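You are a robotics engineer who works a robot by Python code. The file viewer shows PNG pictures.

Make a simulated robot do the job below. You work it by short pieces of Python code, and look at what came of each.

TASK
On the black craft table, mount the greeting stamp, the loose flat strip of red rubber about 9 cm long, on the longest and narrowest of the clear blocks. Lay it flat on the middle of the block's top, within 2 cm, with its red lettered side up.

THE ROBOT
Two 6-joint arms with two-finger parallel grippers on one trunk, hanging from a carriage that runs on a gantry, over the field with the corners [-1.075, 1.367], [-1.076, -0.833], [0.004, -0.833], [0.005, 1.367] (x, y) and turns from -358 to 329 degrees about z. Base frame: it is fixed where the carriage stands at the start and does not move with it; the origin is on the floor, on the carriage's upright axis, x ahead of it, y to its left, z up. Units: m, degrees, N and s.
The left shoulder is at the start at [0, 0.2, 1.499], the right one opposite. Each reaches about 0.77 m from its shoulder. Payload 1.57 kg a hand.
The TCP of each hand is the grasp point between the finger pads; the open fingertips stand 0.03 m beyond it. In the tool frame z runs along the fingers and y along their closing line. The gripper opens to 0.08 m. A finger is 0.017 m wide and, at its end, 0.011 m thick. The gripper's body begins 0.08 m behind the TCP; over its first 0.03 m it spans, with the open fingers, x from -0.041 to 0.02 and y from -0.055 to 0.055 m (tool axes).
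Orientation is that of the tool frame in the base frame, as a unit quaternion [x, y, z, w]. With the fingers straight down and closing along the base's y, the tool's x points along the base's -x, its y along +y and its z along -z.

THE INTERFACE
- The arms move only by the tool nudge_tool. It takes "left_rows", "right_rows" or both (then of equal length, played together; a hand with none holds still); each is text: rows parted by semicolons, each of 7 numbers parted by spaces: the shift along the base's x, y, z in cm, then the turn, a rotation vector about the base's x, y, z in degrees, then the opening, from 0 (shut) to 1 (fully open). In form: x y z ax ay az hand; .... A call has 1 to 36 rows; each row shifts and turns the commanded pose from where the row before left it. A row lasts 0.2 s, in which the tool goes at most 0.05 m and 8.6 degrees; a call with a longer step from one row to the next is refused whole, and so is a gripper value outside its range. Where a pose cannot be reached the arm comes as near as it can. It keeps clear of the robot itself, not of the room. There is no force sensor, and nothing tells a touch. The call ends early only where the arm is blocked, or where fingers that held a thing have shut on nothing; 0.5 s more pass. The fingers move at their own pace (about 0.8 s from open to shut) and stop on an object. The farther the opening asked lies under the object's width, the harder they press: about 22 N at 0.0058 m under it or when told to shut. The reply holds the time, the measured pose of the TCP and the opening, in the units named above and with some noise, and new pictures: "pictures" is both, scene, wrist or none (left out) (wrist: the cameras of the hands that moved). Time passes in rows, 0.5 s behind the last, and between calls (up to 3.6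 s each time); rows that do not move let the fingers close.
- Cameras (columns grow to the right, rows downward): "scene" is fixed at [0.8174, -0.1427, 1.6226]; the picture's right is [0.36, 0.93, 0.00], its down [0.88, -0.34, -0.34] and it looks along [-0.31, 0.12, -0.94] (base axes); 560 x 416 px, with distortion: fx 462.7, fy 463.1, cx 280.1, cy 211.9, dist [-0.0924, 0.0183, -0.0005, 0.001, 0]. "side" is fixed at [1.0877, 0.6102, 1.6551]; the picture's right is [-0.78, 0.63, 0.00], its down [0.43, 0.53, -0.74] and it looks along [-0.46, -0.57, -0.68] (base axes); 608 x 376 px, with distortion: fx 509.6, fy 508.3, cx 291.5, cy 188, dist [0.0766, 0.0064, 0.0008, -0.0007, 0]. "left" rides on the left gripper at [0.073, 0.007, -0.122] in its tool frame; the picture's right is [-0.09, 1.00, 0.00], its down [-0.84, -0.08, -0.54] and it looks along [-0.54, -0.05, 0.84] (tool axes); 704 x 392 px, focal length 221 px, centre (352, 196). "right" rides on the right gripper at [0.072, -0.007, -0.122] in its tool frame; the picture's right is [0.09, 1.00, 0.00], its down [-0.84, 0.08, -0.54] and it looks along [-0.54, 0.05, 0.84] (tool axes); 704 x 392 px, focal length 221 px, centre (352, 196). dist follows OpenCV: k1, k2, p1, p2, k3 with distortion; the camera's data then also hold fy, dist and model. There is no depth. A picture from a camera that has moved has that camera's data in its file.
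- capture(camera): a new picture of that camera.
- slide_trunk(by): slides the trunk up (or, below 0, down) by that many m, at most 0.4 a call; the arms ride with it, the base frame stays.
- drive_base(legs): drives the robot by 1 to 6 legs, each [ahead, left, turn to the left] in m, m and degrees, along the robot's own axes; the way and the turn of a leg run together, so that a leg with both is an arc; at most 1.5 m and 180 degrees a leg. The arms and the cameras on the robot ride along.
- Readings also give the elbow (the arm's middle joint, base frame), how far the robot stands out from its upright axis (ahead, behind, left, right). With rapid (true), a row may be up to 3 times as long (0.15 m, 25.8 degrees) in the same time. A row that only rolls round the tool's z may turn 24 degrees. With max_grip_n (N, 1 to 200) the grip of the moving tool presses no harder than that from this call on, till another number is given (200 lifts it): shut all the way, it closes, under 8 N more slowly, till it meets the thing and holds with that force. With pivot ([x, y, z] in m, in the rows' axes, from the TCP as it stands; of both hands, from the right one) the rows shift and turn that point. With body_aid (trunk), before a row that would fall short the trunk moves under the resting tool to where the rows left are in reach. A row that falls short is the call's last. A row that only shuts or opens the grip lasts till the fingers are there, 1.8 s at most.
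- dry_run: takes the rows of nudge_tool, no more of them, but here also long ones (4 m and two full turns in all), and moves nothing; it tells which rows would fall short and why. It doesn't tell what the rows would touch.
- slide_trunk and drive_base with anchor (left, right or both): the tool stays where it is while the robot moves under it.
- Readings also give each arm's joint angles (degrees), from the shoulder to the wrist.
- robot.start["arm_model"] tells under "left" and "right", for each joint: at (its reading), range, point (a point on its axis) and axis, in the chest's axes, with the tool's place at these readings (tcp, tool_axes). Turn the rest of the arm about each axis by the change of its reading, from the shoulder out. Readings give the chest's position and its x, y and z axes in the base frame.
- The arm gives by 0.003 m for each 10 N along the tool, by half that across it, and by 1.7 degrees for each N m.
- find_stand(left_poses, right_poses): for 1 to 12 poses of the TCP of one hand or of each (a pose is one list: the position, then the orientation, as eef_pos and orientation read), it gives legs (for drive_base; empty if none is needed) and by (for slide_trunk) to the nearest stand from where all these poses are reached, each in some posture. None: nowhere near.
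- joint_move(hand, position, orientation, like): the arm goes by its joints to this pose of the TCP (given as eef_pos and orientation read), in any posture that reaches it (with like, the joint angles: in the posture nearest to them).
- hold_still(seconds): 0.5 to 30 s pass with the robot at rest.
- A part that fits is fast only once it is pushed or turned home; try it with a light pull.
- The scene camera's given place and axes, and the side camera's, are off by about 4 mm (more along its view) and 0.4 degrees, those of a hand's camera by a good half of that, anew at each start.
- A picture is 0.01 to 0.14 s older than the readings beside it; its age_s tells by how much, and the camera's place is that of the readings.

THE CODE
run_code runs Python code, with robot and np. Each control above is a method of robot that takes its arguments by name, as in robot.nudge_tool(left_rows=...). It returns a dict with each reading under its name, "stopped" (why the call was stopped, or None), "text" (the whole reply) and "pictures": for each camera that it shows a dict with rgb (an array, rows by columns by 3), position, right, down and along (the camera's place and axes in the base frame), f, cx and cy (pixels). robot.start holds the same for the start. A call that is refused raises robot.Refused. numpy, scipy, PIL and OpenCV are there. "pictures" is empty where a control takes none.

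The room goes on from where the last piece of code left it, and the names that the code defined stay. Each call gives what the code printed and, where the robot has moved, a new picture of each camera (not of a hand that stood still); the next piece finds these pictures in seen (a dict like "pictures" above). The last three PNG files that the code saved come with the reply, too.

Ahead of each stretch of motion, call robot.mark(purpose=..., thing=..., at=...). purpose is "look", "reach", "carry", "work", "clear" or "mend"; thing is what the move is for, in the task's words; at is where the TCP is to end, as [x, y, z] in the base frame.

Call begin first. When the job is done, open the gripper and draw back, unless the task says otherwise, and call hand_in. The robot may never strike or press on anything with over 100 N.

Request:
begin()

```text
The code runs in /workdir/runs/start0.
t: 0.0
left_eef_pos: [0.4269, 0.1658, 0.9428]
left_orientation: [0.0, 1.0, 0.0, 0.002]
left_gripper_width: 0.0802
left_joint angles: [-4.7, 49.9, 0.0, 5.3, 0.0, -55.0, 4.7]
left_elbow: [0.2524, 0.1813, 1.3287]
right_eef_pos: [0.4242, -0.1687, 0.9422]
right_orientation: [0.0, 1.0, 0.0, 0.0]
right_gripper_width: 0.08
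right_joint angles: [-4.1, 49.9, 0.0, 5.1, 0.0, -55.0, 4.0]
right_elbow: [0.2533, -0.1811, 1.3272]
trunk travel left (down, up): [-0.578, 0.058]
robot x, y, heading: [-0.0019, -0.0004, 0.1]
stands out: [0.467, 0.094, 0.268, 0.267]
chest position: [0.0006, 0.0004, 1.4989]
chest axes: [[1.0, 0.0, 0.0], [0.0, 1.0, 0.0], [0.0, 0.0, 1.0]]
at 0 s; pictures: scene, right, left, side
```

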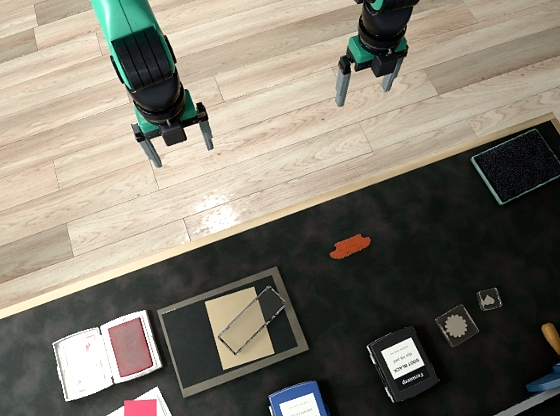

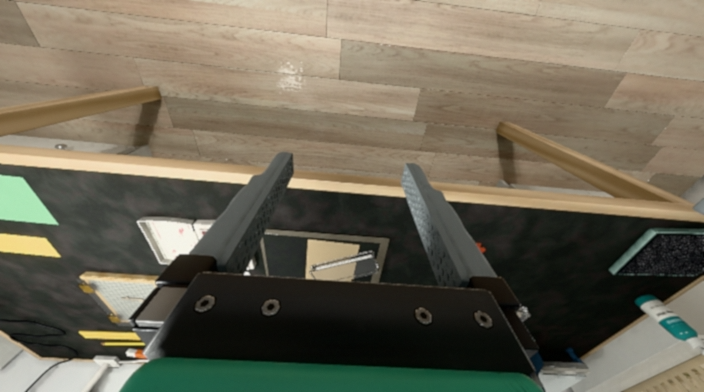

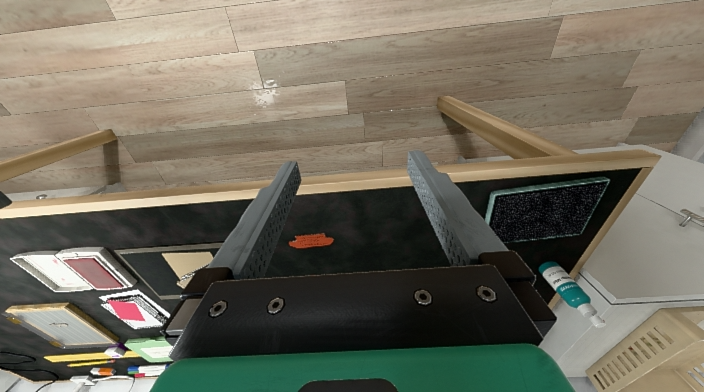

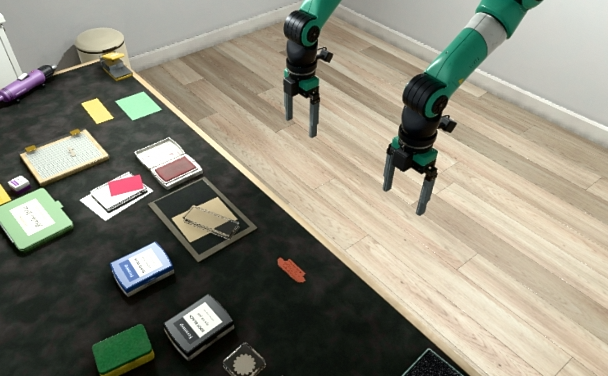

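```python
from PIL import Image
import cv2, os
print(robot.start.keys())
P=robot.start['pictures']
for k,v in P.items():
    print(k,{a:(b if a!='rgb' else b.shape) for a,b in v.items()})
print(robot.start['arm_model'])
def crop(p,box,s,name):
    im=Image.fromarray(p['rgb']).crop(box)
    im=im.resize((im.width*s,im.height*s),Image.BICUBIC); im.save(name)
crop(P['scene'],(300,210,400,280),10,'a.png')
crop(P['scene'],(190,260,320,380),8,'b.png')
crop(P['side'],(150,180,330,300),6,'c.png')
print(os.listdir('.'))
```

```text
dict_keys(['stopped', 'text', 't', 'left_eef_pos', 'left_orientation', 'left_gripper_width', 'left_joint angles', 'left_elbow', 'right_eef_pos', 'right_orientation', 'right_gripper_width', 'right_joint angles', 'right_elbow', 'trunk travel left (down, up)', 'robot x, y, heading', 'stands out', 'chest position', 'chest axes', 'pictures', 'arm_model'])
scene {'position': array([ 0.8174, -0.1427,  1.6226]), 'right': array([0.3579, 0.9338, 0.    ]), 'down': array([ 0.8791, -0.3369, -0.3372]), 'along': array([-0.3149,  0.1207, -0.9414]), 'f': 462.7, 'cx': 280.1, 'cy': 211.9, 'fy': 463.1, 'dist': array([-0.0924,  0.0183, -0.0005,  0.001 ,  0.    ]), 'model': 'radial', 'age_s': 0.129, 'rgb': (416, 560, 3)}
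right {'position': array([ 0.3524, -0.1757,  1.0651]), 'right': array([-9.280e-02,  9.956e-01, -7.000e-04]), 'down': array([0.8372, 0.0784, 0.5412]), 'along': array([ 0.5389,  0.0496, -0.8409]), 'f': 220.6, 'cx': 352.0, 'cy': 196.0, 'age_s': 0.14, 'rgb': (392, 704, 3)}
left {'position': array([0.3531, 0.1711, 1.0619]), 'right': array([ 9.360e-02,  9.956e-01, -6.000e-04]), 'down': array([ 0.8346, -0.0781,  0.5453]), 'along': array([ 0.5428, -0.0515, -0.8383]), 'f': 220.6, 'cx': 352.0, 'cy': 196.0, 'age_s': 0.137, 'rgb': (392, 704, 3)}
side {'position': array([1.0877, 0.6102, 1.6551]), 'right': array([-0.7764,  0.6303,  0.    ]), 'down': array([ 0.4269,  0.5259, -0.7357]), 'along': array([-0.4637, -0.5711, -0.6773]), 'f': 509.6, 'cx': 291.5, 'cy': 188.0, 'fy': 508.3, 'dist': array([ 0.0766,  0.0064,  0.0008, -0.0007,  0.    ]), 'model': 'radial', 'age_s': 0.137, 'rgb': (376, 608, 3)}
{'left': {'at': [-4.66, 49.88, 0.0, 5.33, 0.0, -55.0, 4.66], 'range': [[-107.0, 107.0], [-66.0, 124.0], [0.0, 0.0], [2.0, 147.0], [-164.0, 164.0], [-55.0, 115.0], [-172.0, 172.0]], 'point': [[0.0, 0.1996, 0.0952], [0.0, 0.1996, 0.0], [0.0693, 0.1939, -0.0585], [0.2523, 0.179, -0.1696], [0.2949, 0.1755, -0.24], [0.4258, 0.1649, -0.3312], [0.426, 0.1648, -0.4012]], 'axis': [[0.0, 0.0, 1.0], [-0.0813, -0.9967, 0.0], [0.0, 0.0, 0.0], [-0.0813, -0.9967, 0.0], [-0.8185, 0.0667, 0.5705], [-0.0813, -0.9967, 0.0], [-0.0037, 0.0003, 1.0]], 'slides': [False, False, False, False, False, False, False], 'tcp': [0.4266, 0.1648, -0.5562], 'tool_axes': [[-1.0, 0.0, -0.0037], [0.0, 1.0, -0.0003], [0.0037, -0.0003, -1.0]]}, 'right': {'at': [-4.05, 49.89, 0.0, 5.12, 0.0, -55.0, 4.05], 'range': [[-107.0, 107.0], [-66.0, 124.0], [0.0, 0.0], [2.0, 147.0], [-164.0, 164.0], [-55.0, 115.0], [-172.0, 172.0]], 'point': [[0.0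, -0.1996, 0.0952], [0.0, -0.1996, 0.0], [0.0693, -0.1947, -0.0585], [0.2526, -0.1817, -0.1696], [0.2949, -0.1787, -0.2401], [0.4256, -0.1694, -0.3317], [0.4256, -0.1694, -0.4017]], 'axis': [[0.0, 0.0, -1.0], [0.0706, -0.9975, 0.0], [0.0, 0.0, 0.0], [0.0706, -0.9975, 0.0], [0.8172, 0.0579, -0.5734], [0.0706, -0.9975, 0.0], [0.0002, 0.0, -1.0]], 'slides': [False, False, False, False, False, False, False], 'tcp': [0.4256, -0.1694, -0.5567], 'tool_axes': [[-1.0, 0.0, -0.0002], [0.0, 1.0, 0.0], [0.0002, 0.0, -1.0]]}}
['now.json', '.link', '.new', 'a.png', '.mark', 'c.png', '.shown', 'printed.txt', 'pics', 'b.png']
at 0 s; pictures: a.png, b.png, c.png
```

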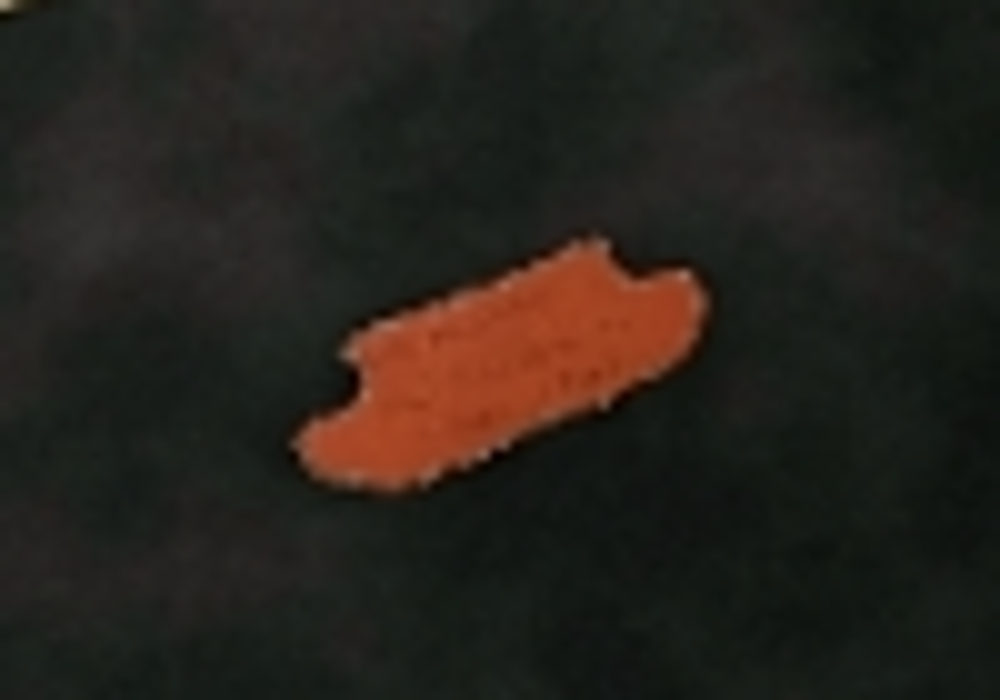

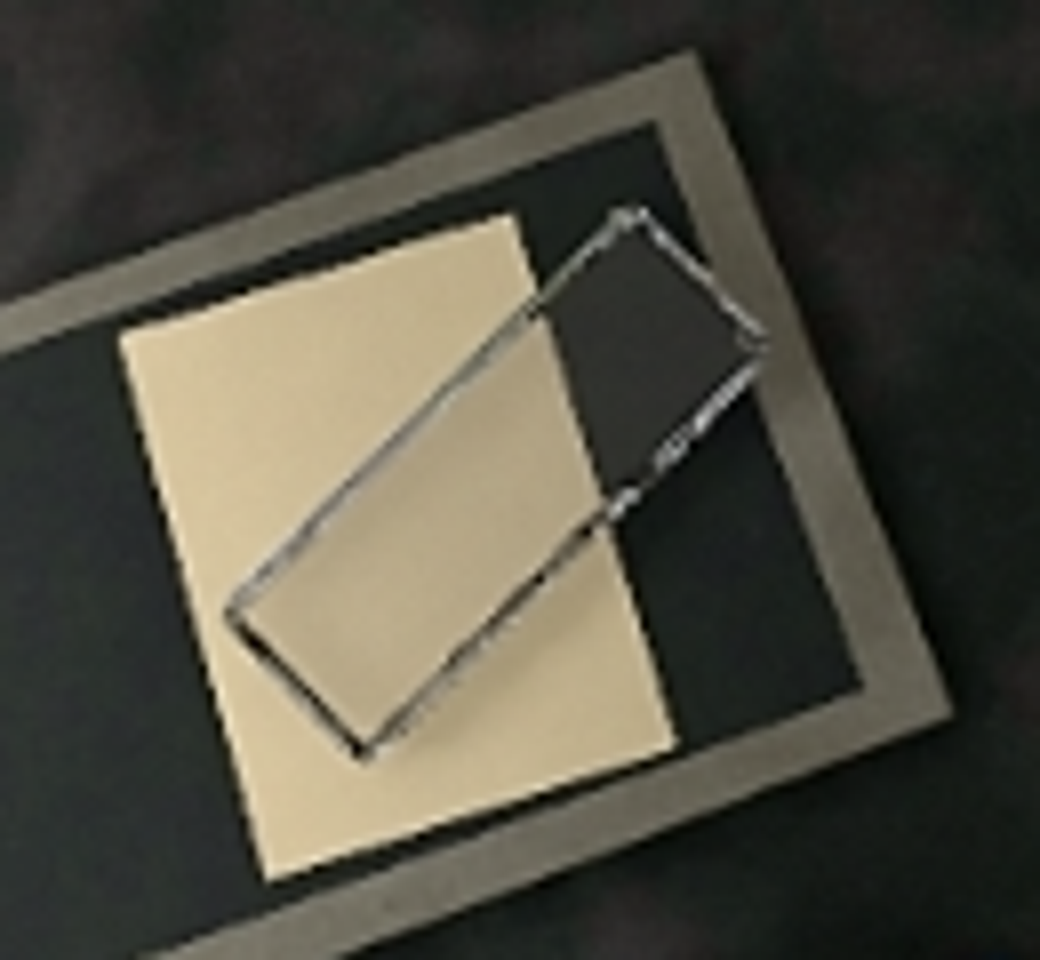

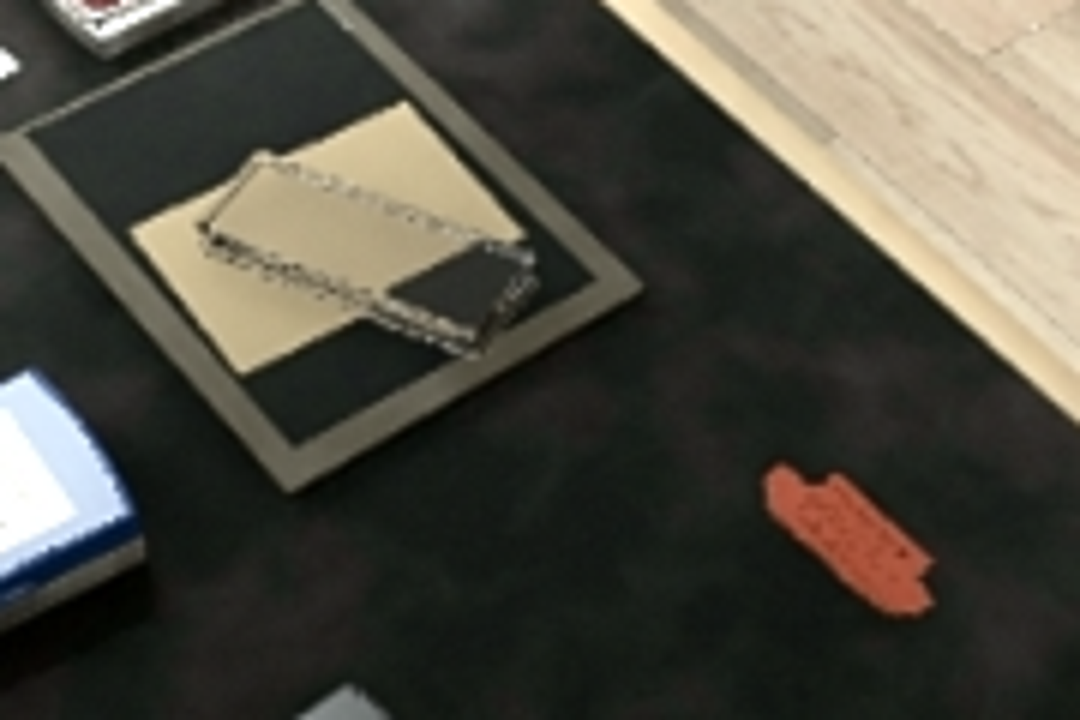

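```python
def ray(p,uv):
    K=np.array([[p['f'],0,p['cx']],[0,p.get('fy',p['f']),p['cy']],[0,0,1]])
    d=p.get('dist',np.zeros(5))
    n=cv2.undistortPoints(np.array([[uv]],float),K,np.array(d,float))[0,0]
    v=n[0]*p['right']+n[1]*p['down']+p['along']
    return np.array(p['position']),v/np.linalg.norm(v)
def proj(p,X):
    K=np.array([[p['f'],0,p['cx']],[0,p.get('fy',p['f']),p['cy']],[0,0,1]])
    d=p.get('dist',np.zeros(5))
    X=np.atleast_2d(X)-p['position']
    c=np.stack([X@p['right'],X@p['down'],X@p['along']],1)
    return cv2.projectPoints(c,np.zeros(3),np.zeros(3),K,np.array(d,float))[0][:,0]
def tri(obs):
    A=np.zeros((3,3));b=np.zeros(3)
    R=[ray(p,uv) for p,uv in obs]
    for o,v in R:
        M=np.eye(3)-np.outer(v,v);A+=M;b+=M@o
    X=np.linalg.solve(A,b)
    return X,[round(float(np.linalg.norm(np.cross(X-o,v))),4) for o,v in R]
def onz(p,uv,z):
    o,v=ray(p,uv);return o+v*(z-o[2])/v[2]
np.set_printoptions(precision=4,suppress=True)
sa=lambda x,y:(300+x/10-.5,210+y/10-.5)
sb=lambda x,y:(190+x/8-.5,260+y/8-.5)
sc=lambda x,y:(150+x/6-.5,180+y/6-.5)
S,D=P['scene'],P['side']
for n,a,b in [('mat c1',sb(695,50),sc(643,287)),('mat c2',sb(953,712),sc(290,492)),('card1',sb(120,335),sc(405,100)),('card2',sb(268,882),sc(130,231)),('card3',sb(677,743),sc(243,375)),
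  ('blk1',sb(228,612),sc(262,153)),('blk2',sb(362,757),sc(203,227)),('blk3',sb(768,350),sc(480,335)),('blk4',sb(632,207),sc(533,252)),
  ('st1',sa(343,350),sc(838,474)),('st2',sa(600,238),sc(934,560)),('stc',sa(505,370),sc(848,540))]:
    print(n,*tri([(S,a),(D,b)]))
crop(P['left'],(270,215,360,265),10,'a.png')
crop(P['right'],(290,225,400,290),9,'b.png')
crop(P['side'],(0,50,300,376),4,'c.png')
```

```text
mat c1 [ 0.6321 -0.0791  0.7724] [0.0015, 0.0015]
mat c2 [ 0.7929 -0.0789  0.771 ] [0.001, 0.001]
card1 [ 0.6477 -0.2259  0.7748] [0.0011, 0.0011]
card2 [ 0.7729 -0.2334  0.7719] [0.0007, 0.0007]
card3 [ 0.7772 -0.1387  0.7718] [0.001, 0.001]
blk1 [ 0.7169 -0.2211  0.7903] [0.0009, 0.0009]
blk2 [ 0.7554 -0.2038  0.7862] [0.0001, 0.0001]
blk3 [ 0.7034 -0.0886  0.785 ] [0.0005, 0.0005]
blk4 [ 0.6645 -0.1066  0.7911] [0.0009, 0.0009]
st1 [0.6304 0.0392 0.7674] [0.0003, 0.0003]
st2 [0.6289 0.0937 0.7697] [0.001, 0.001]
stc [0.6464 0.0662 0.7682] [0.0012, 0.0012]
at 0 s; pictures: a.png, b.png, c.png
```

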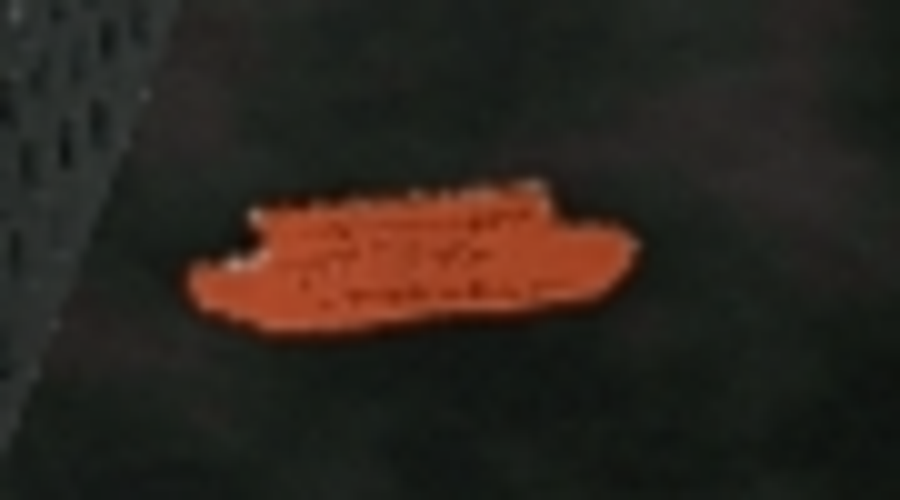

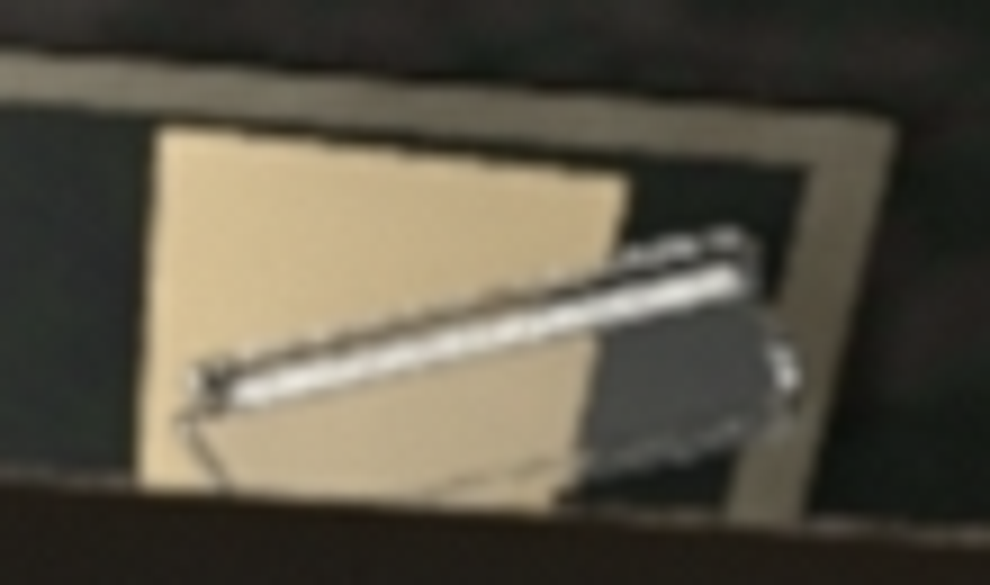

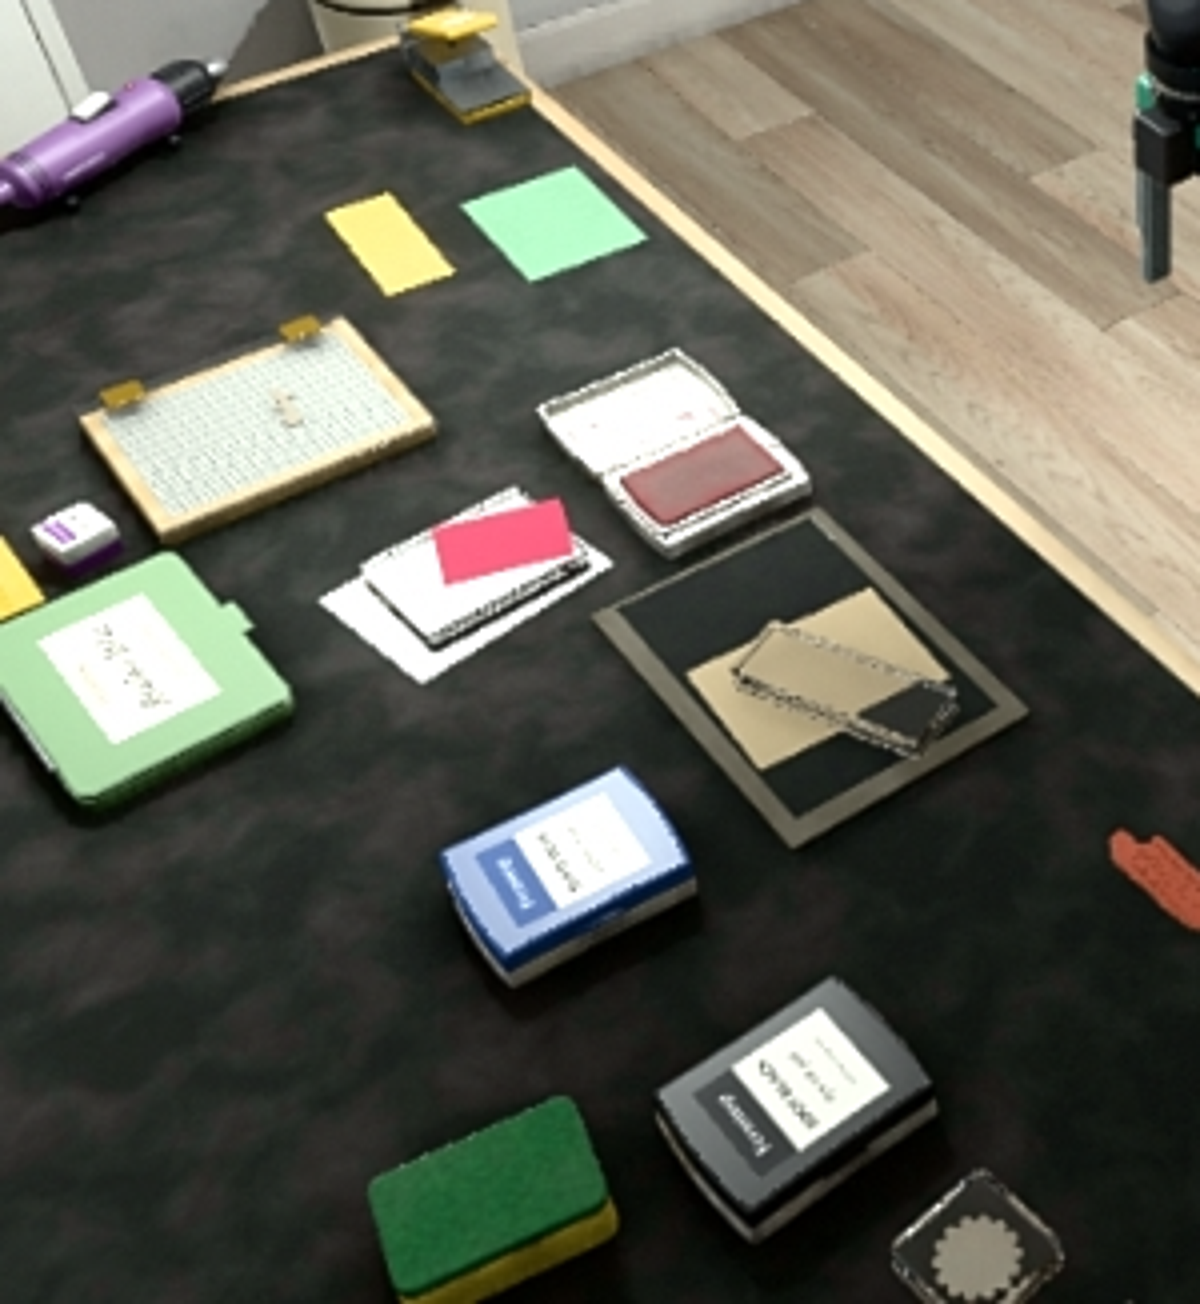

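```python
from scipy.spatial.transform import Rotation as Ro
from scipy.optimize import least_squares
sd=lambda x,y:(x/4-.5,50+y/4-.5)
q=[onz(D,sd(*u),0.783) for u in [(360,567),(517,487),(592,555),(432,637)]]
print('wide block',[np.linalg.norm(q[i]-q[(i+1)%4]).round(3) for i in range(4)])
M=robot.start['arm_model']['left']
def fk(j,full=False):
    R=np.eye(3);t=np.zeros(3);pts=[]
    for i in range(7):
        a=np.array(M['axis'][i]);p=np.array(M['point'][i])
        pts.append(R@p+t)
        if np.linalg.norm(a)<.5: continue
        Ri=Ro.from_rotvec(a/np.linalg.norm(a)*np.radians(j[i]-M['at'][i])).as_matrix()
        t=R@(p-Ri@p)+t;R=R@Ri
    out=(R@np.array(M['tcp'])+t,R@np.array(M['tool_axes']).T)
    return out+(pts,) if full else out
idx=[0,1,3,4,5,6];rg=np.array(M['range'])
def ik(pos,Rm,chest,head,j0):
    Rh=Ro.from_euler('z',head,degrees=True).as_matrix()
    p=Rh.T@(np.array(pos)-chest);Rr=Rh.T@Rm
    def f(x):
        j=np.zeros(7);j[idx]=x;a,b=fk(j)
        return np.r_[(a-p)*10,Ro.from_matrix(b@Rr.T).as_rotvec()]
    s=least_squares(f,np.array(j0,float)[idx]);j=np.zeros(7);j[idx]=s.x
    return j.round(1),round(float(np.linalg.norm(s.fun)),4)
def Rt(beta,yaw):
    b=np.radians(beta)
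    R=np.array([[0,np.cos(b),-np.sin(b)],[1,0,0],[0,-np.sin(b),-np.cos(b)]]).T
    return Ro.from_euler('z',yaw,degrees=True).as_matrix()@R
for beta in (0,20):
    poses=[list(np.array(tip)-0.03*Rt(beta,y)[:,2])+list(Ro.from_matrix(Rt(beta,y)).as_quat()) for tip,y in [((0.646,0.066,0.768),0),((0.71,-0.155,0.79),24.4)]]
    r=robot.find_stand(left_poses=poses);print(beta,r['text'] if r else r)
for head,cy,cz,beta in [(-70,-0.10,1.14,20),(-65,-0.12,1.12,20),(-75,-0.10,1.16,19),(-75,-0.10,1.16,20)]:
    print(head,cy,cz,beta)
    for tip,y in [((0.646,0.066,0.87),0),((0.646,0.06,0.768),0),((0.71,-0.16,0.79),24.4),((0.71,-0.16,0.87),24.4)]:
        R=Rt(beta,y);p=np.array(tip)-0.03*R[:,2]
        print('  ',*ik(p,R,np.array([0,cy,cz]),head,[80,55,0,40,160,90,-90]))
```

```text
wide block [np.float64(0.109), np.float64(0.09), np.float64(0.108), np.float64(0.086)]
0 legs: None
by: None
20 legs: None
by: None
-70 -0.1 1.14 20
   [ 92.   59.1   0.   62.9 203.5 127.4  81.5] 0.0
   [ 91.3  86.2   0.  -25.9 200.   69.   60. ] 0.0
   [  64.3   51.3    0.    59.7  197.5  100.2 -235.1] 0.0
   [  64.3   57.9    0.    65.7  198.6  112.1 -231.1] 0.0
-65 -0.12 1.12 20
   [ 87.1  63.    0.   59.2 203.6 127.6  81.5] 0.0
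   [ 86.5  87.9   0.  -24.3 199.5  72.2  61.1] 0.0
   [  59.8   54.2    0.    58.5  197.7  101.9 -235.1] 0.0
   [  59.8   61.4    0.    62.9  198.8  113.  -231.3] 0.0
-75 -0.1 1.16 19
   [ 98.5  98.8   0.  -33.3 198.1  74.1  60.1] 0.0
   [ 97.9  82.8   0.  -22.7 198.8  68.8  58.9] 0.0
   [  70.7   49.1    0.    59.7  196.8   99.  -237.3] 0.0
   [  70.7   55.1    0.    67.2  197.9  111.9 -233.1] 0.0
-75 -0.1 1.16 20
   [ 99.   98.2   0.  -32.3 198.9  75.1  59.6] 0.0
   [ 98.4  82.1   0.  -21.3 199.5  70.1  58.4] 0.0
   [  71.2   48.5    0.    60.6  197.8   98.9 -237.4] 0.0
   [  71.2   54.5    0.    68.1  198.9  111.7 -233.1] 0.0
at 0 s; pictures: scene, side
```

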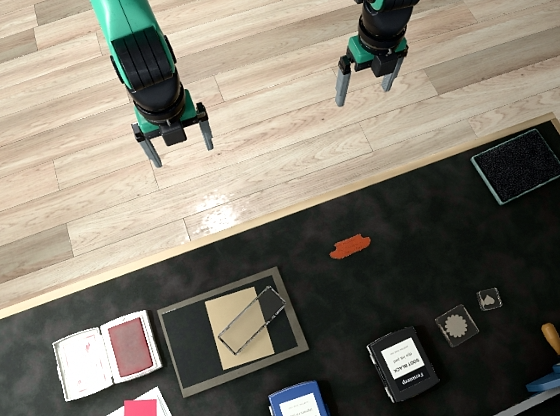

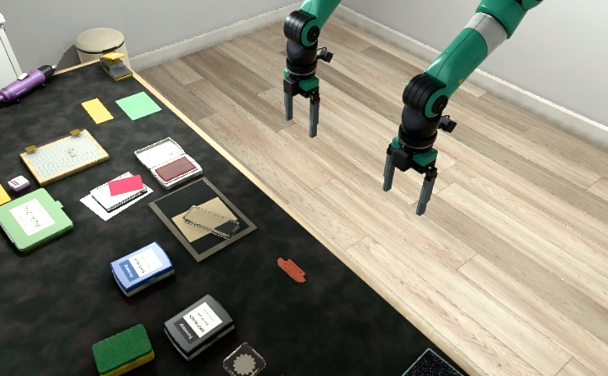

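```python
def pose(tip,beta,y):
    R=Rt(beta,y);return [float(v) for v in list(np.array(tip)-0.03*R[:,2])+list(Ro.from_matrix(R).as_quat())]
for beta in (0,20,30,45,-20,-30):
    for nm,ps in [('stamp',[pose((0.646,0.066,0.768),beta,0)]),('block',[pose((0.71,-0.155,0.79),beta,24.4)]),('both',[pose((0.646,0.066,0.768),beta,0),pose((0.71,-0.155,0.79),beta,24.4)])]:
        r=robot.find_stand(left_poses=ps);print(beta,nm,r['text'].replace('\n',' '))
def margin(j): return np.minimum(j-rg[:,0],rg[:,1]-j)[idx]
for head,cy,cz,beta in [(-70,-0.10,1.20,20),(-70,-0.10,1.22,20),(-60,-0.12,1.18,20),(-60,-0.12,1.20,20),(-55,-0.13,1.17,20),(-50,-0.13,1.15,20),(-80,-0.05,1.24,20)]:
    print(head,cy,cz,beta)
    for tip,y in [((0.646,0.066,0.86),0),((0.646,0.06,0.765),0),((0.68,-0.05,0.83),12),((0.71,-0.16,0.785),24.4),((0.71,-0.16,0.87),24.4)]:
        R=Rt(beta,y);p=np.array(tip)-0.03*R[:,2]
        j,e=ik(p,R,np.array([0,cy,cz]),head,[70,45,0,50,-160,100,90])
        print('  ',j,e,margin(j).min().round(1))
```

```text
0 stamp legs: None by: None
0 block legs: None by: None
0 both legs: None by: None
20 stamp legs: None by: None
20 block legs: None by: None
20 both legs: None by: None
30 stamp legs: None by: None
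30 block legs: [[0.0, -0.075, 0.0], [0.0, 0.0, -90.0]] by: -0.3
30 both legs: None by: None
45 stamp legs: None by: None
45 block legs: [[0.0, -0.075, 0.0], [0.0, 0.0, -90.0]] by: -0.5
45 both legs: None by: None
-20 stamp legs: [[0.0, -0.15, 0.0], [0.0, 0.0, -60.0]] by: -0.4
-20 block legs: None by: None
-20 both legs: None by: None
-30 stamp legs: [[0.0, -0.15, 0.0], [0.0, 0.0, -60.0]] by: -0.4
-30 block legs: None by: None
-30 both legs: None by: None
-70 -0.1 1.2 20
   [  92.    53.3    0.    57.8 -159.1  117.3   76.7] 0.0 -2.3
   [  91.3   51.     0.    39.6 -161.2   97.7   70. ] 0.0 2.8
   [  78.1   47.7    0.    62.3 -159.1  107.4  100.7] 0.0 4.9
   [  64.3   49.2    0.    48.1 -162.8   87.2  120.8] 0.0 1.2
   [  64.3   52.6    0.    61.9 -162.3  103.5  126. ] 0.0 1.7
-70 -0.1 1.22 20
   [  92.    52.2    0.    55.2 -159.7  113.8   75.2] 0.0 1.2
   [  91.3   53.1    0.    30.3 -161.4   90.9   67.7] 0.0 2.6
   [  78.1   46.8    0.    59.2 -159.4  103.7   99.3] 0.0 4.6
   [  64.3   49.7    0.    42.4 -162.6   82.1  119.2] 0.0 1.4
   [  64.3   51.3    0.    59.7 -162.5  100.2  124.9] 0.0 1.5
-60 -0.12 1.18 20
   [  80.1   57.3    0.    54.3 -158.9  117.1   78.6] 0.0 -2.1
   [  79.5   54.4    0.    37.3 -161.    98.2   72.2] 0.0 3.0
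   [  66.5   52.1    0.    57.9 -159.2  106.9  102.2] 0.0 4.8
   [  53.1   55.     0.    40.9 -162.9   85.4  121.5] 0.0 1.1
   [  53.1   58.2    0.    54.7 -162.6  101.7  126.5] 0.0 1.4
-60 -0.12 1.2 20
   [  80.1   56.     0.    52.  -159.5  113.8   77.3] 0.0 1.2
   [  79.5   56.5    0.    28.  -161.2   91.3   69.8] 0.0 2.8
   [  66.5   51.2    0.    55.  -159.5  103.3  100.8] 0.0 4.5
   [  53.1   55.9    0.    34.2 -162.7   79.9  119.7] 0.0 1.3
   [  53.1   56.8    0.    52.7 -162.8   98.5  125.5] 0.0 1.2
-55 -0.13 1.17 20
   [  74.3   60.1    0.    50.6 -159.   115.9   79.1] 0.0 -0.9
   [  73.6   57.6    0.    32.9 -161.    96.8   72.6] 0.0 3.0
   [  60.8   55.2    0.    53.9 -159.3  105.8  102.4] 0.0 4.7
   [  47.7   59.5    0.    33.7 -162.9   82.7  121. ] 0.0 1.1
   [  47.7   61.9    0.    49.  -162.8   99.7  126.2] 0.0 1.2
-50 -0.13 1.15 20
   [  67.5   63.4    0.    48.2 -158.7  116.2   81.3] 0.0 -1.2
   [  66.8   59.8    0.    33.1 -160.7   98.4   75.1] 0.0 3.3
   [  54.2   59.2    0.    50.1 -159.4  105.5  104. ] 0.0 4.6
   [  41.4   67.9    0.    19.9 -162.9   77.2  120.7] 0.0 1.1
   [  41.4   67.9    0.    40.5 -163.2   96.9  126.7] 0.0 0.8
-80 -0.05 1.24 20
   [ 100.6   47.5    0.    60.3 -159.5  113.6   76.7] 0.0 1.4
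   [  99.9   48.     0.    36.1 -161.2   91.1   69.3] 0.0 2.8
   [  86.2   43.3    0.    61.4 -159.7  101.8  100.5] 0.0 4.3
   [  72.2   47.9    0.    41.2 -162.8   78.6  120.3] 0.0 1.2
   [  72.2   48.4    0.    60.8 -163.    97.9  126.2] 0.0 1.0
at 0 s; pictures: scene, side
```

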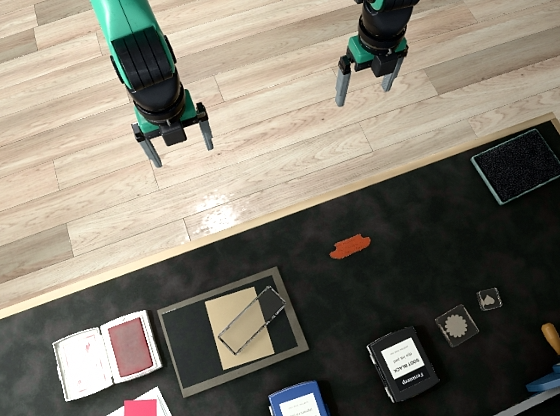

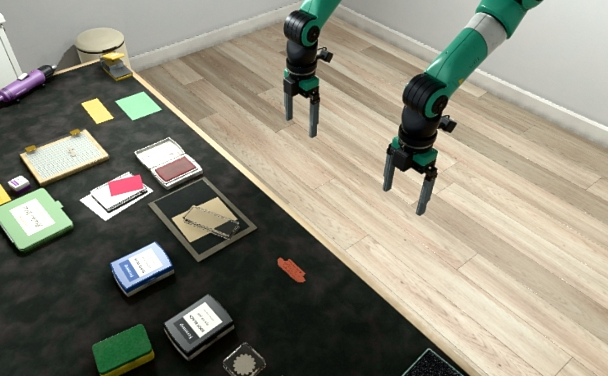

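```python
F=np.diag([-1.,-1,1])
def pose2(tip,beta,y,flip):
    R=Rt(beta,y)@(F if flip else np.eye(3));return [float(v) for v in list(np.array(tip)-0.03*R[:,2])+list(Ro.from_matrix(R).as_quat())]
for beta in (20,25):
  for hand in ('left','right'):
   for flip in (0,1):
    for nm,ps in [('stamp',[pose2((0.646,0.066,0.768),beta,0,flip)]),('block',[pose2((0.71,-0.155,0.79),beta,24.4,flip)]),('both',[pose2((0.646,0.066,0.768),beta,0,flip),pose2((0.71,-0.155,0.79),beta,24.4,flip)])]:
        r=robot.find_stand(**{hand+'_poses':ps});print(beta,hand,flip,nm,r['text'].replace('\n',' '))
st=robot.start
def dry_j(j):
    p,R=fk(j);p=p+np.array(st['chest position'])
    d=(p-np.array(st['left_eef_pos']))*100
    rv=np.degrees((Ro.from_matrix(R)*Ro.from_quat(st['left_orientation']).inv()).as_rotvec())
    r=robot.dry_run(left_rows=' '.join('%.3f'%v for v in list(d)+list(rv)+[1]))
    print(j,r['text'])
    print('   FS',robot.find_stand(left_poses=[[float(v) for v in list(p)+list(Ro.from_matrix(R).as_quat())]])['text'].replace('\n',' '))
for j in ([79.5,56.5,0,28,-161.2,91.3,69.8],[80.1,56,0,52,-159.5,113.8,77.3],[53.1,55.9,0,34.2,-162.7,79.9,119.7],[79.5,56.5,0,28,-161.2,91.3,-110.2]): dry_j(j)
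```

```text
20 left 0 stamp legs: None by: None
20 left 0 block legs: None by: None
20 left 0 both legs: None by: None
20 left 1 stamp legs: [[0.0, 0.075, 0.0], [0.0, 0.0, -60.0]] by: -0.4
20 left 1 block legs: [[0.0, 0.0, -90.0]] by: -0.4
20 left 1 both legs: None by: None
20 right 0 stamp legs: [[0.0, 0.3, 0.0], [0.0, 0.0, 60.0]] by: -0.4
20 right 0 block legs: [[0.0, 0.0, 90.0]] by: -0.4
20 right 0 both legs: [[0.0, 0.075, 0.0], [0.0, 0.0, 60.0]] by: -0.4
20 right 1 stamp legs: [[0.0, 0.3, 0.0], [0.0, 0.0, 60.0]] by: -0.4
20 right 1 block legs: [[0.0, 0.0, 90.0]] by: -0.4
20 right 1 both legs: [[0.0, 0.075, 0.0], [0.0, 0.0, 60.0]] by: -0.4
25 left 0 stamp legs: None by: None
25 left 0 block legs: None by: None
25 left 0 both legs: None by: None
25 left 1 stamp legs: [[0.0, 0.075, 0.0], [0.0, 0.0, -60.0]] by: -0.4
25 left 1 block legs: [[0.0, 0.0, -90.0]] by: -0.4
25 left 1 both legs: None by: None
25 right 0 stamp legs: [[0.0, 0.3, 0.0], [0.0, 0.0, 60.0]] by: -0.4
25 right 0 block legs: [[0.0, 0.0, 90.0]] by: -0.4
25 right 0 both legs: None by: None
25 right 1 stamp legs: [[0.0, 0.3, 0.0], [0.0, 0.0, 60.0]] by: -0.4
25 right 1 block legs: [[0.0, 0.0, 90.0]] by: -0.4
25 right 1 both legs: None by: None
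[79.5, 56.5, 0, 28, -161.2, 91.3, 69.8] left hand would fall short: row 1 (row 1: joint 3, 5 at its end (1 is at the shoulder); short by 0.574 m and 36.0 degrees; another posture of the arm reaches the last pose; with body_aid the robot looks for a place from which the rows are in reach)
   FS legs: [[-0.15, 0.15, 0.0], [0.0, 0.0, -15.0]] by: 0.0
[80.1, 56, 0, 52, -159.5, 113.8, 77.3] left hand would fall short: row 1 (row 1: joint 3, 5 at its end (1 is at the shoulder); short by 0.611 m and 36.0 degrees; another posture of the arm reaches the last pose; with body_aid the robot looks for a place from which the rows are in reach)
   FS legs: None by: None
[53.1, 55.9, 0, 34.2, -162.7, 79.9, 119.7] left hand would fall short: row 1 (row 1: joint 3, 5 at its end (1 is at the shoulder); short by 0.459 m and 21.0 degrees; another posture of the arm reaches the last pose; with body_aid the robot looks for a place from which the rows are in reach)
   FS legs: None by: None
[79.5, 56.5, 0, 28, -161.2, 91.3, -110.2] left hand would fall short: row 1 (row 1: joint 3, 5 at its end (1 is at the shoulder); short by 0.573 m and 149.0 degrees; another posture of the arm reaches the last pose; with body_aid the robot looks for a place from which the rows are in reach)
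   FS legs: [[-0.075, 0.15, 0.0]] by: 0.0
at 0 s; pictures: scene, side
```

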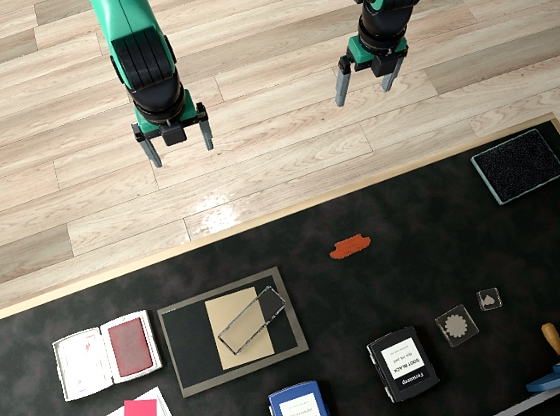

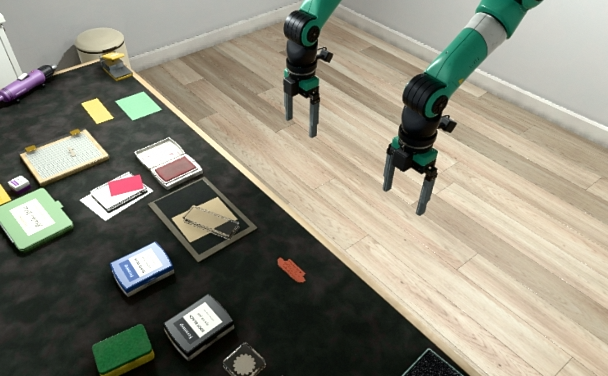

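```python
res=[]
way=[((0.646,0.066,0.85),0),((0.646,0.06,0.765),0),((0.646,0.06,0.82),0),((0.71,-0.16,0.785),24.4),((0.71,-0.16,0.86),24.4)]
for head in (-55,-60,-65,-70):
  for sy in (-0.06,-0.04,-0.02):
    for cz in (1.17,1.19,1.21):
      for beta in (20,):
        cy=sy-0.2*np.cos(np.radians(head));J=[]
        for tip,y in way:
            R=Rt(beta,y);p=np.array(tip)-0.03*R[:,2]
            j,e=ik(p,R,np.array([0,cy,cz]),head,[70,45,0,50,-160,100,90]);J.append(j if e<1e-3 else j*np.nan)
        J=np.array(J);print(head,sy,round(cy,3),cz,'j4min',J[:,3].min(),'j5',J[:,4].min(),'j6max',J[:,5].max())
j0=np.array(st['left_joint angles']);j1=np.array([84,56,0,48,-160,110,77])
a,b=fk(j0)[0],fk(j1)[0]
for s in np.linspace(0,1,11):
    p=fk(j0+(j1-j0)*s)[0];u=(b-a)/np.linalg.norm(b-a)
    print(round(s,1),p,np.linalg.norm(np.cross(p-a,u)).round(3))
```

```text
-55 -0.06 -0.175 1.17 j4min nan j5 nan j6max nan
-55 -0.06 -0.175 1.19 j4min nan j5 nan j6max nan
-55 -0.06 -0.175 1.21 j4min nan j5 nan j6max nan
-55 -0.04 -0.155 1.17 j4min nan j5 nan j6max nan
-55 -0.04 -0.155 1.19 j4min nan j5 nan j6max nan
-55 -0.04 -0.155 1.21 j4min nan j5 nan j6max nan
-55 -0.02 -0.135 1.17 j4min 30.8 j5 -162.9 j6max 113.9
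-55 -0.02 -0.135 1.19 j4min nan j5 nan j6max nan
-55 -0.02 -0.135 1.21 j4min nan j5 nan j6max nan
-60 -0.06 -0.16 1.17 j4min 14.4 j5 -162.2 j6max 112.9
-60 -0.06 -0.16 1.19 j4min nan j5 nan j6max nan
-60 -0.06 -0.16 1.21 j4min nan j5 nan j6max nan
-60 -0.04 -0.14 1.17 j4min 33.2 j5 -162.6 j6max 115.3
-60 -0.04 -0.14 1.19 j4min 20.2 j5 -162.5 j6max 111.9
-60 -0.04 -0.14 1.21 j4min nan j5 nan j6max nan
-60 -0.02 -0.12 1.17 j4min 40.6 j5 -163.0 j6max 117.1
-60 -0.02 -0.12 1.19 j4min 33.3 j5 -162.9 j6max 113.8
-60 -0.02 -0.12 1.21 j4min 15.6 j5 -162.9 j6max 110.2
-65 -0.06 -0.145 1.17 j4min 32.8 j5 -162.2 j6max 115.9
-65 -0.06 -0.145 1.19 j4min 18.7 j5 -162.2 j6max 112.5
-65 -0.06 -0.145 1.21 j4min nan j5 nan j6max nan
-65 -0.04 -0.125 1.17 j4min 41.0 j5 -162.6 j6max 117.9
-65 -0.04 -0.125 1.19 j4min 33.9 j5 -162.6 j6max 114.7
-65 -0.04 -0.125 1.21 j4min 19.1 j5 -162.5 j6max 111.0
-65 -0.02 -0.105 1.17 j4min 46.7 j5 -163.0 j6max 119.4
-65 -0.02 -0.105 1.19 j4min 41.1 j5 -163.0 j6max 116.2
-65 -0.02 -0.105 1.21 j4min 33.0 j5 -162.9 j6max 112.7
-70 -0.06 -0.128 1.17 j4min 39.4 j5 -162.2 j6max 118.1
-70 -0.06 -0.128 1.19 j4min 31.7 j5 -162.2 j6max 114.8
-70 -0.06 -0.128 1.21 j4min nan j5 nan j6max nan
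-70 -0.04 -0.108 1.17 j4min 46.0 j5 -162.6 j6max 119.9
-70 -0.04 -0.108 1.19 j4min 40.2 j5 -162.6 j6max 116.7
-70 -0.04 -0.108 1.21 j4min 31.8 j5 -162.6 j6max 113.2
-70 -0.02 -0.088 1.17 j4min 51.0 j5 -163.0 j6max 121.2
-70 -0.02 -0.088 1.19 j4min 46.1 j5 -163.0 j6max 118.0
-70 -0.02 -0.088 1.21 j4min 39.6 j5 -162.9 j6max 114.6
0.0 [ 0.4266  0.1645 -0.5561] 0.0
0.1 [ 0.5234  0.2764 -0.5176] 0.142
0.2 [ 0.5885  0.3817 -0.4469] 0.259
0.3 [ 0.6184  0.4656 -0.3645] 0.342
0.4 [ 0.6179  0.5227 -0.2928] 0.388
0.5 [ 0.594   0.559  -0.2494] 0.399
0.6 [ 0.5496  0.5865 -0.2407] 0.374
0.7 [ 0.4817  0.6155 -0.2608] 0.316
0.8 [ 0.3854  0.6465 -0.2941] 0.231
0.9 [ 0.2614  0.6693 -0.3218] 0.124
1.0 [ 0.1222  0.6689 -0.3286] 0.0
at 0 s; pictures: none, as the robot has not moved
```

```python
crop(P['left'],(220,135,480,290),5,'a.png')
crop(P['side'],(370,110,470,225),8,'b.png')
def rows_from(poses,op):
    out=[]
    for k in range(1,len(poses)):
        d=(poses[k][0]-poses[k-1][0])*100
        rv=np.degrees(Ro.from_matrix(poses[k][1]@poses[k-1][1].T).as_rotvec())
        o=op[k-1] if hasattr(op,'__len__') else op
        out.append(list(d)+list(rv)+[o])
    return np.array(out)
txt=lambda rows:'; '.join(' '.join('%.4f'%v for v in r) for r in rows)
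head,cy,cz=-68,-0.11,1.205
R=Rt(20,0);p=np.array((0.646,0.062,0.81))-0.03*R[:,2]
j1,e=ik(p,R,np.array([0,cy,cz]),head,[70,45,0,50,-160,100,90]);print(j1,e)
def flip_path(j0,j1,n=36):
    a,b=fk(j0)[0],fk(j1)[0];ps=[];J=[];g=j0.copy()
    for s in np.linspace(0,1,n+1):
        j=j0+(j1-j0)*s
        def f(x):
            jj=j.copy();jj[[0,1,3]]=x;return fk(jj)[0]-(a+(b-a)*s)
        x=least_squares(f,g[[0,1,3]],bounds=([-107,-66,4],[107,124,147])).x
        j[[0,1,3]]=x;g=j;J.append(j);ps.append(fk(j))
    return ps,np.array(J)
ps,J=flip_path(j0,j1);rows=rows_from(ps,1)
print(J[::4].round(0));print(np.linalg.norm(rows[:,3:6],axis=1).round(1))
print(robot.dry_run(left_rows=txt(rows))['text'])
```

```text
[  89.8   51.9    0.    47.5 -160.7  106.2   72.5] 0.0
[[  -5.   50.    0.    5.    0.  -55.    5.]
 [  -2.   44.    0.    4.  -18.  -37.   12.]
 [   7.   37.    0.    4.  -36.  -19.   20.]
 [  23.   32.    0.    4.  -54.   -1.   27.]
 [  43.   31.    0.    4.  -71.   17.   35.]
 [  64.   33.    0.    4.  -89.   35.   42.]
 [  80.   40.    0.    4. -107.   52.   50.]
 [  90.   50.    0.    4. -125.   70.   57.]
 [  93.   62.    0.    4. -143.   88.   65.]
 [  90.   52.    0.   47. -161.  106.   72.]]
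[4.3 4.3 4.  3.7 3.4 3.1 2.8 2.6 2.4 2.4 2.3 2.4 2.4 2.5 2.5 2.5 2.4 2.3
 2.1 1.9 1.8 1.7 1.6 1.8 2.  2.4 2.8 3.2 3.6 4.  4.4 4.7 5.  6.  6.6 9.4]
every row is in reach
at 0 s; pictures: scene, side, a.png, b.png
```

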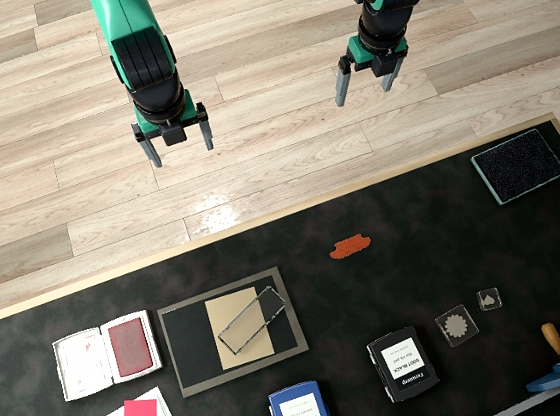

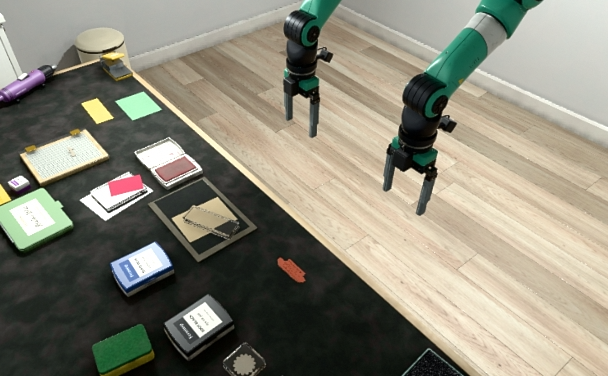

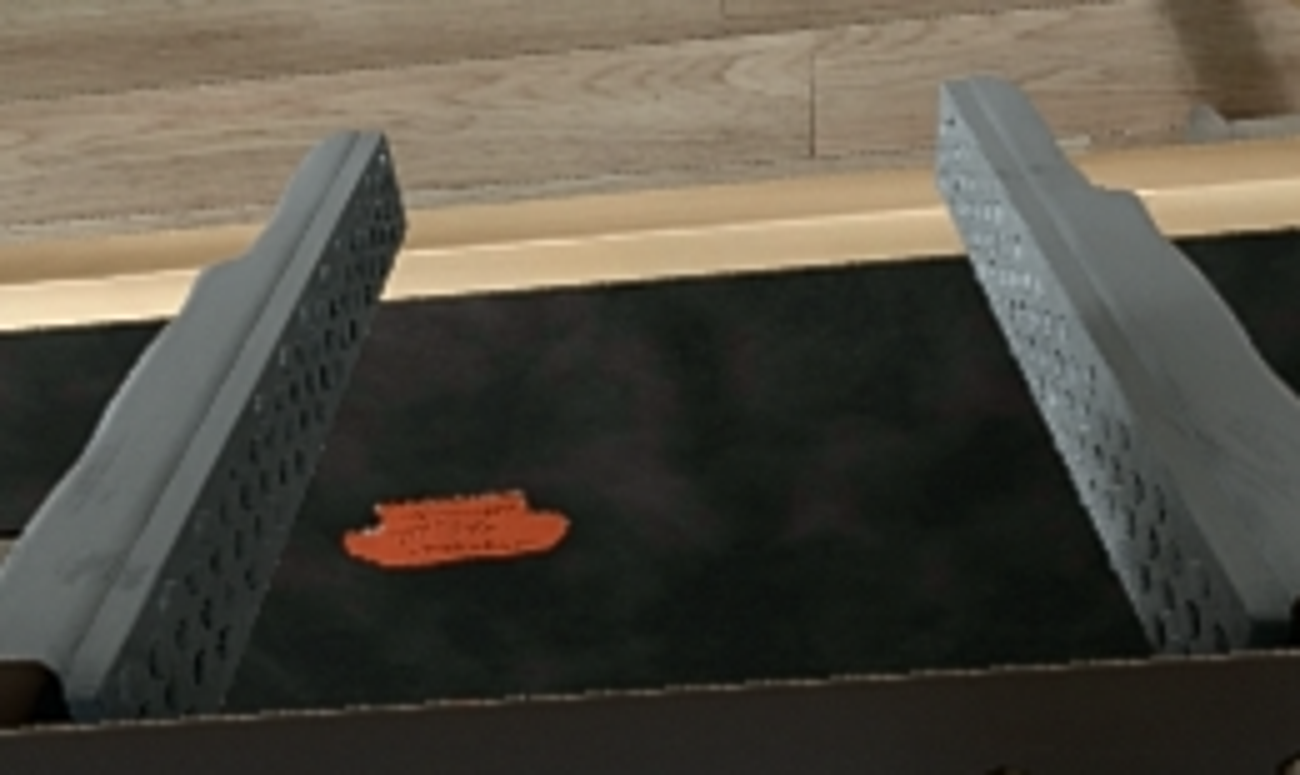

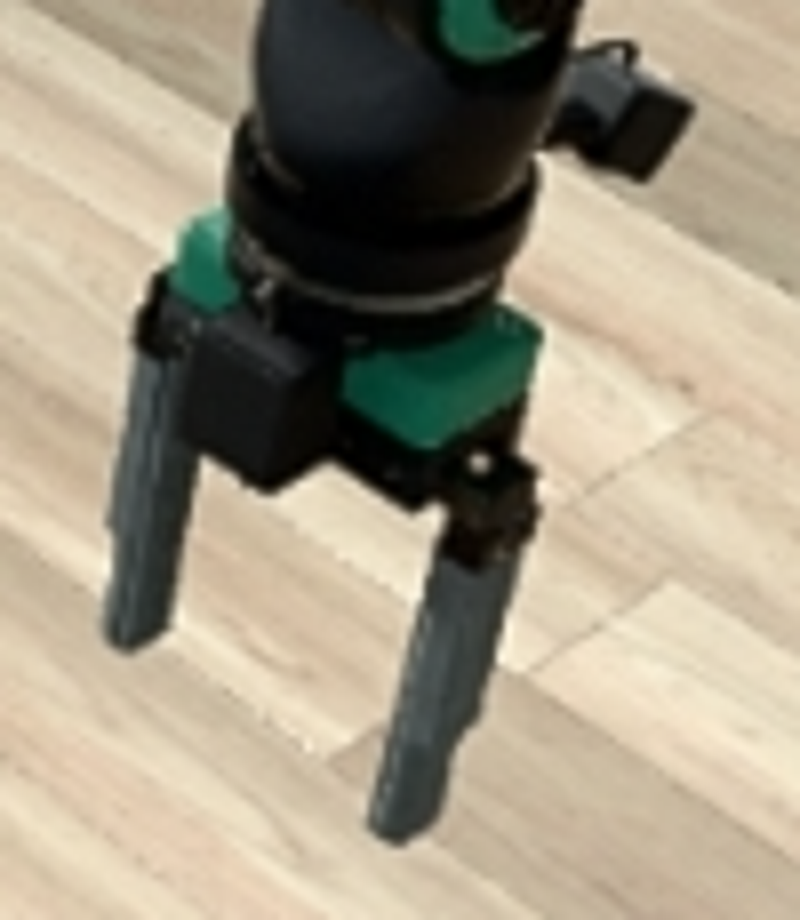

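```python
robot.mark(purpose="reach",thing="greeting stamp",at=[0.646,0.07,0.797])
r=robot.drive_base(legs=[[0,-0.11,0],[0,0,-68]]);print(r['text'])
```

```text
t: 4.2
left_eef_pos: [0.3196, -0.4349, 0.9423]
left_orientation: [0.551, 0.835, 0.0, 0.002]
left_gripper_width: 0.0802
left_joint angles: [-4.7, 49.9, 0.0, 5.3, 0.0, -55.0, 4.7]
left_elbow: [0.2608, -0.2693, 1.3307]
right_eef_pos: [0.0123, -0.5665, 0.942]
right_orientation: [0.551, 0.835, 0.0, 0.001]
right_gripper_width: 0.08
right_joint angles: [-4.0, 49.9, 0.0, 5.1, 0.0, -55.0, 4.0]
right_elbow: [-0.0671, -0.4129, 1.3302]
trunk travel left (down, up): [-0.578, 0.058]
robot x, y, heading: [-0.0019, -0.1108, -67.0]
stands out: [0.467, 0.094, 0.268, 0.267]
chest position: [0.0, -0.1089, 1.4991]
chest axes: [[0.3948, -0.9188, 0.0], [0.9188, 0.3948, 0.0], [0.0, 0.0, 1.0]]
at 4 s; pictures: scene, right, left, side
```

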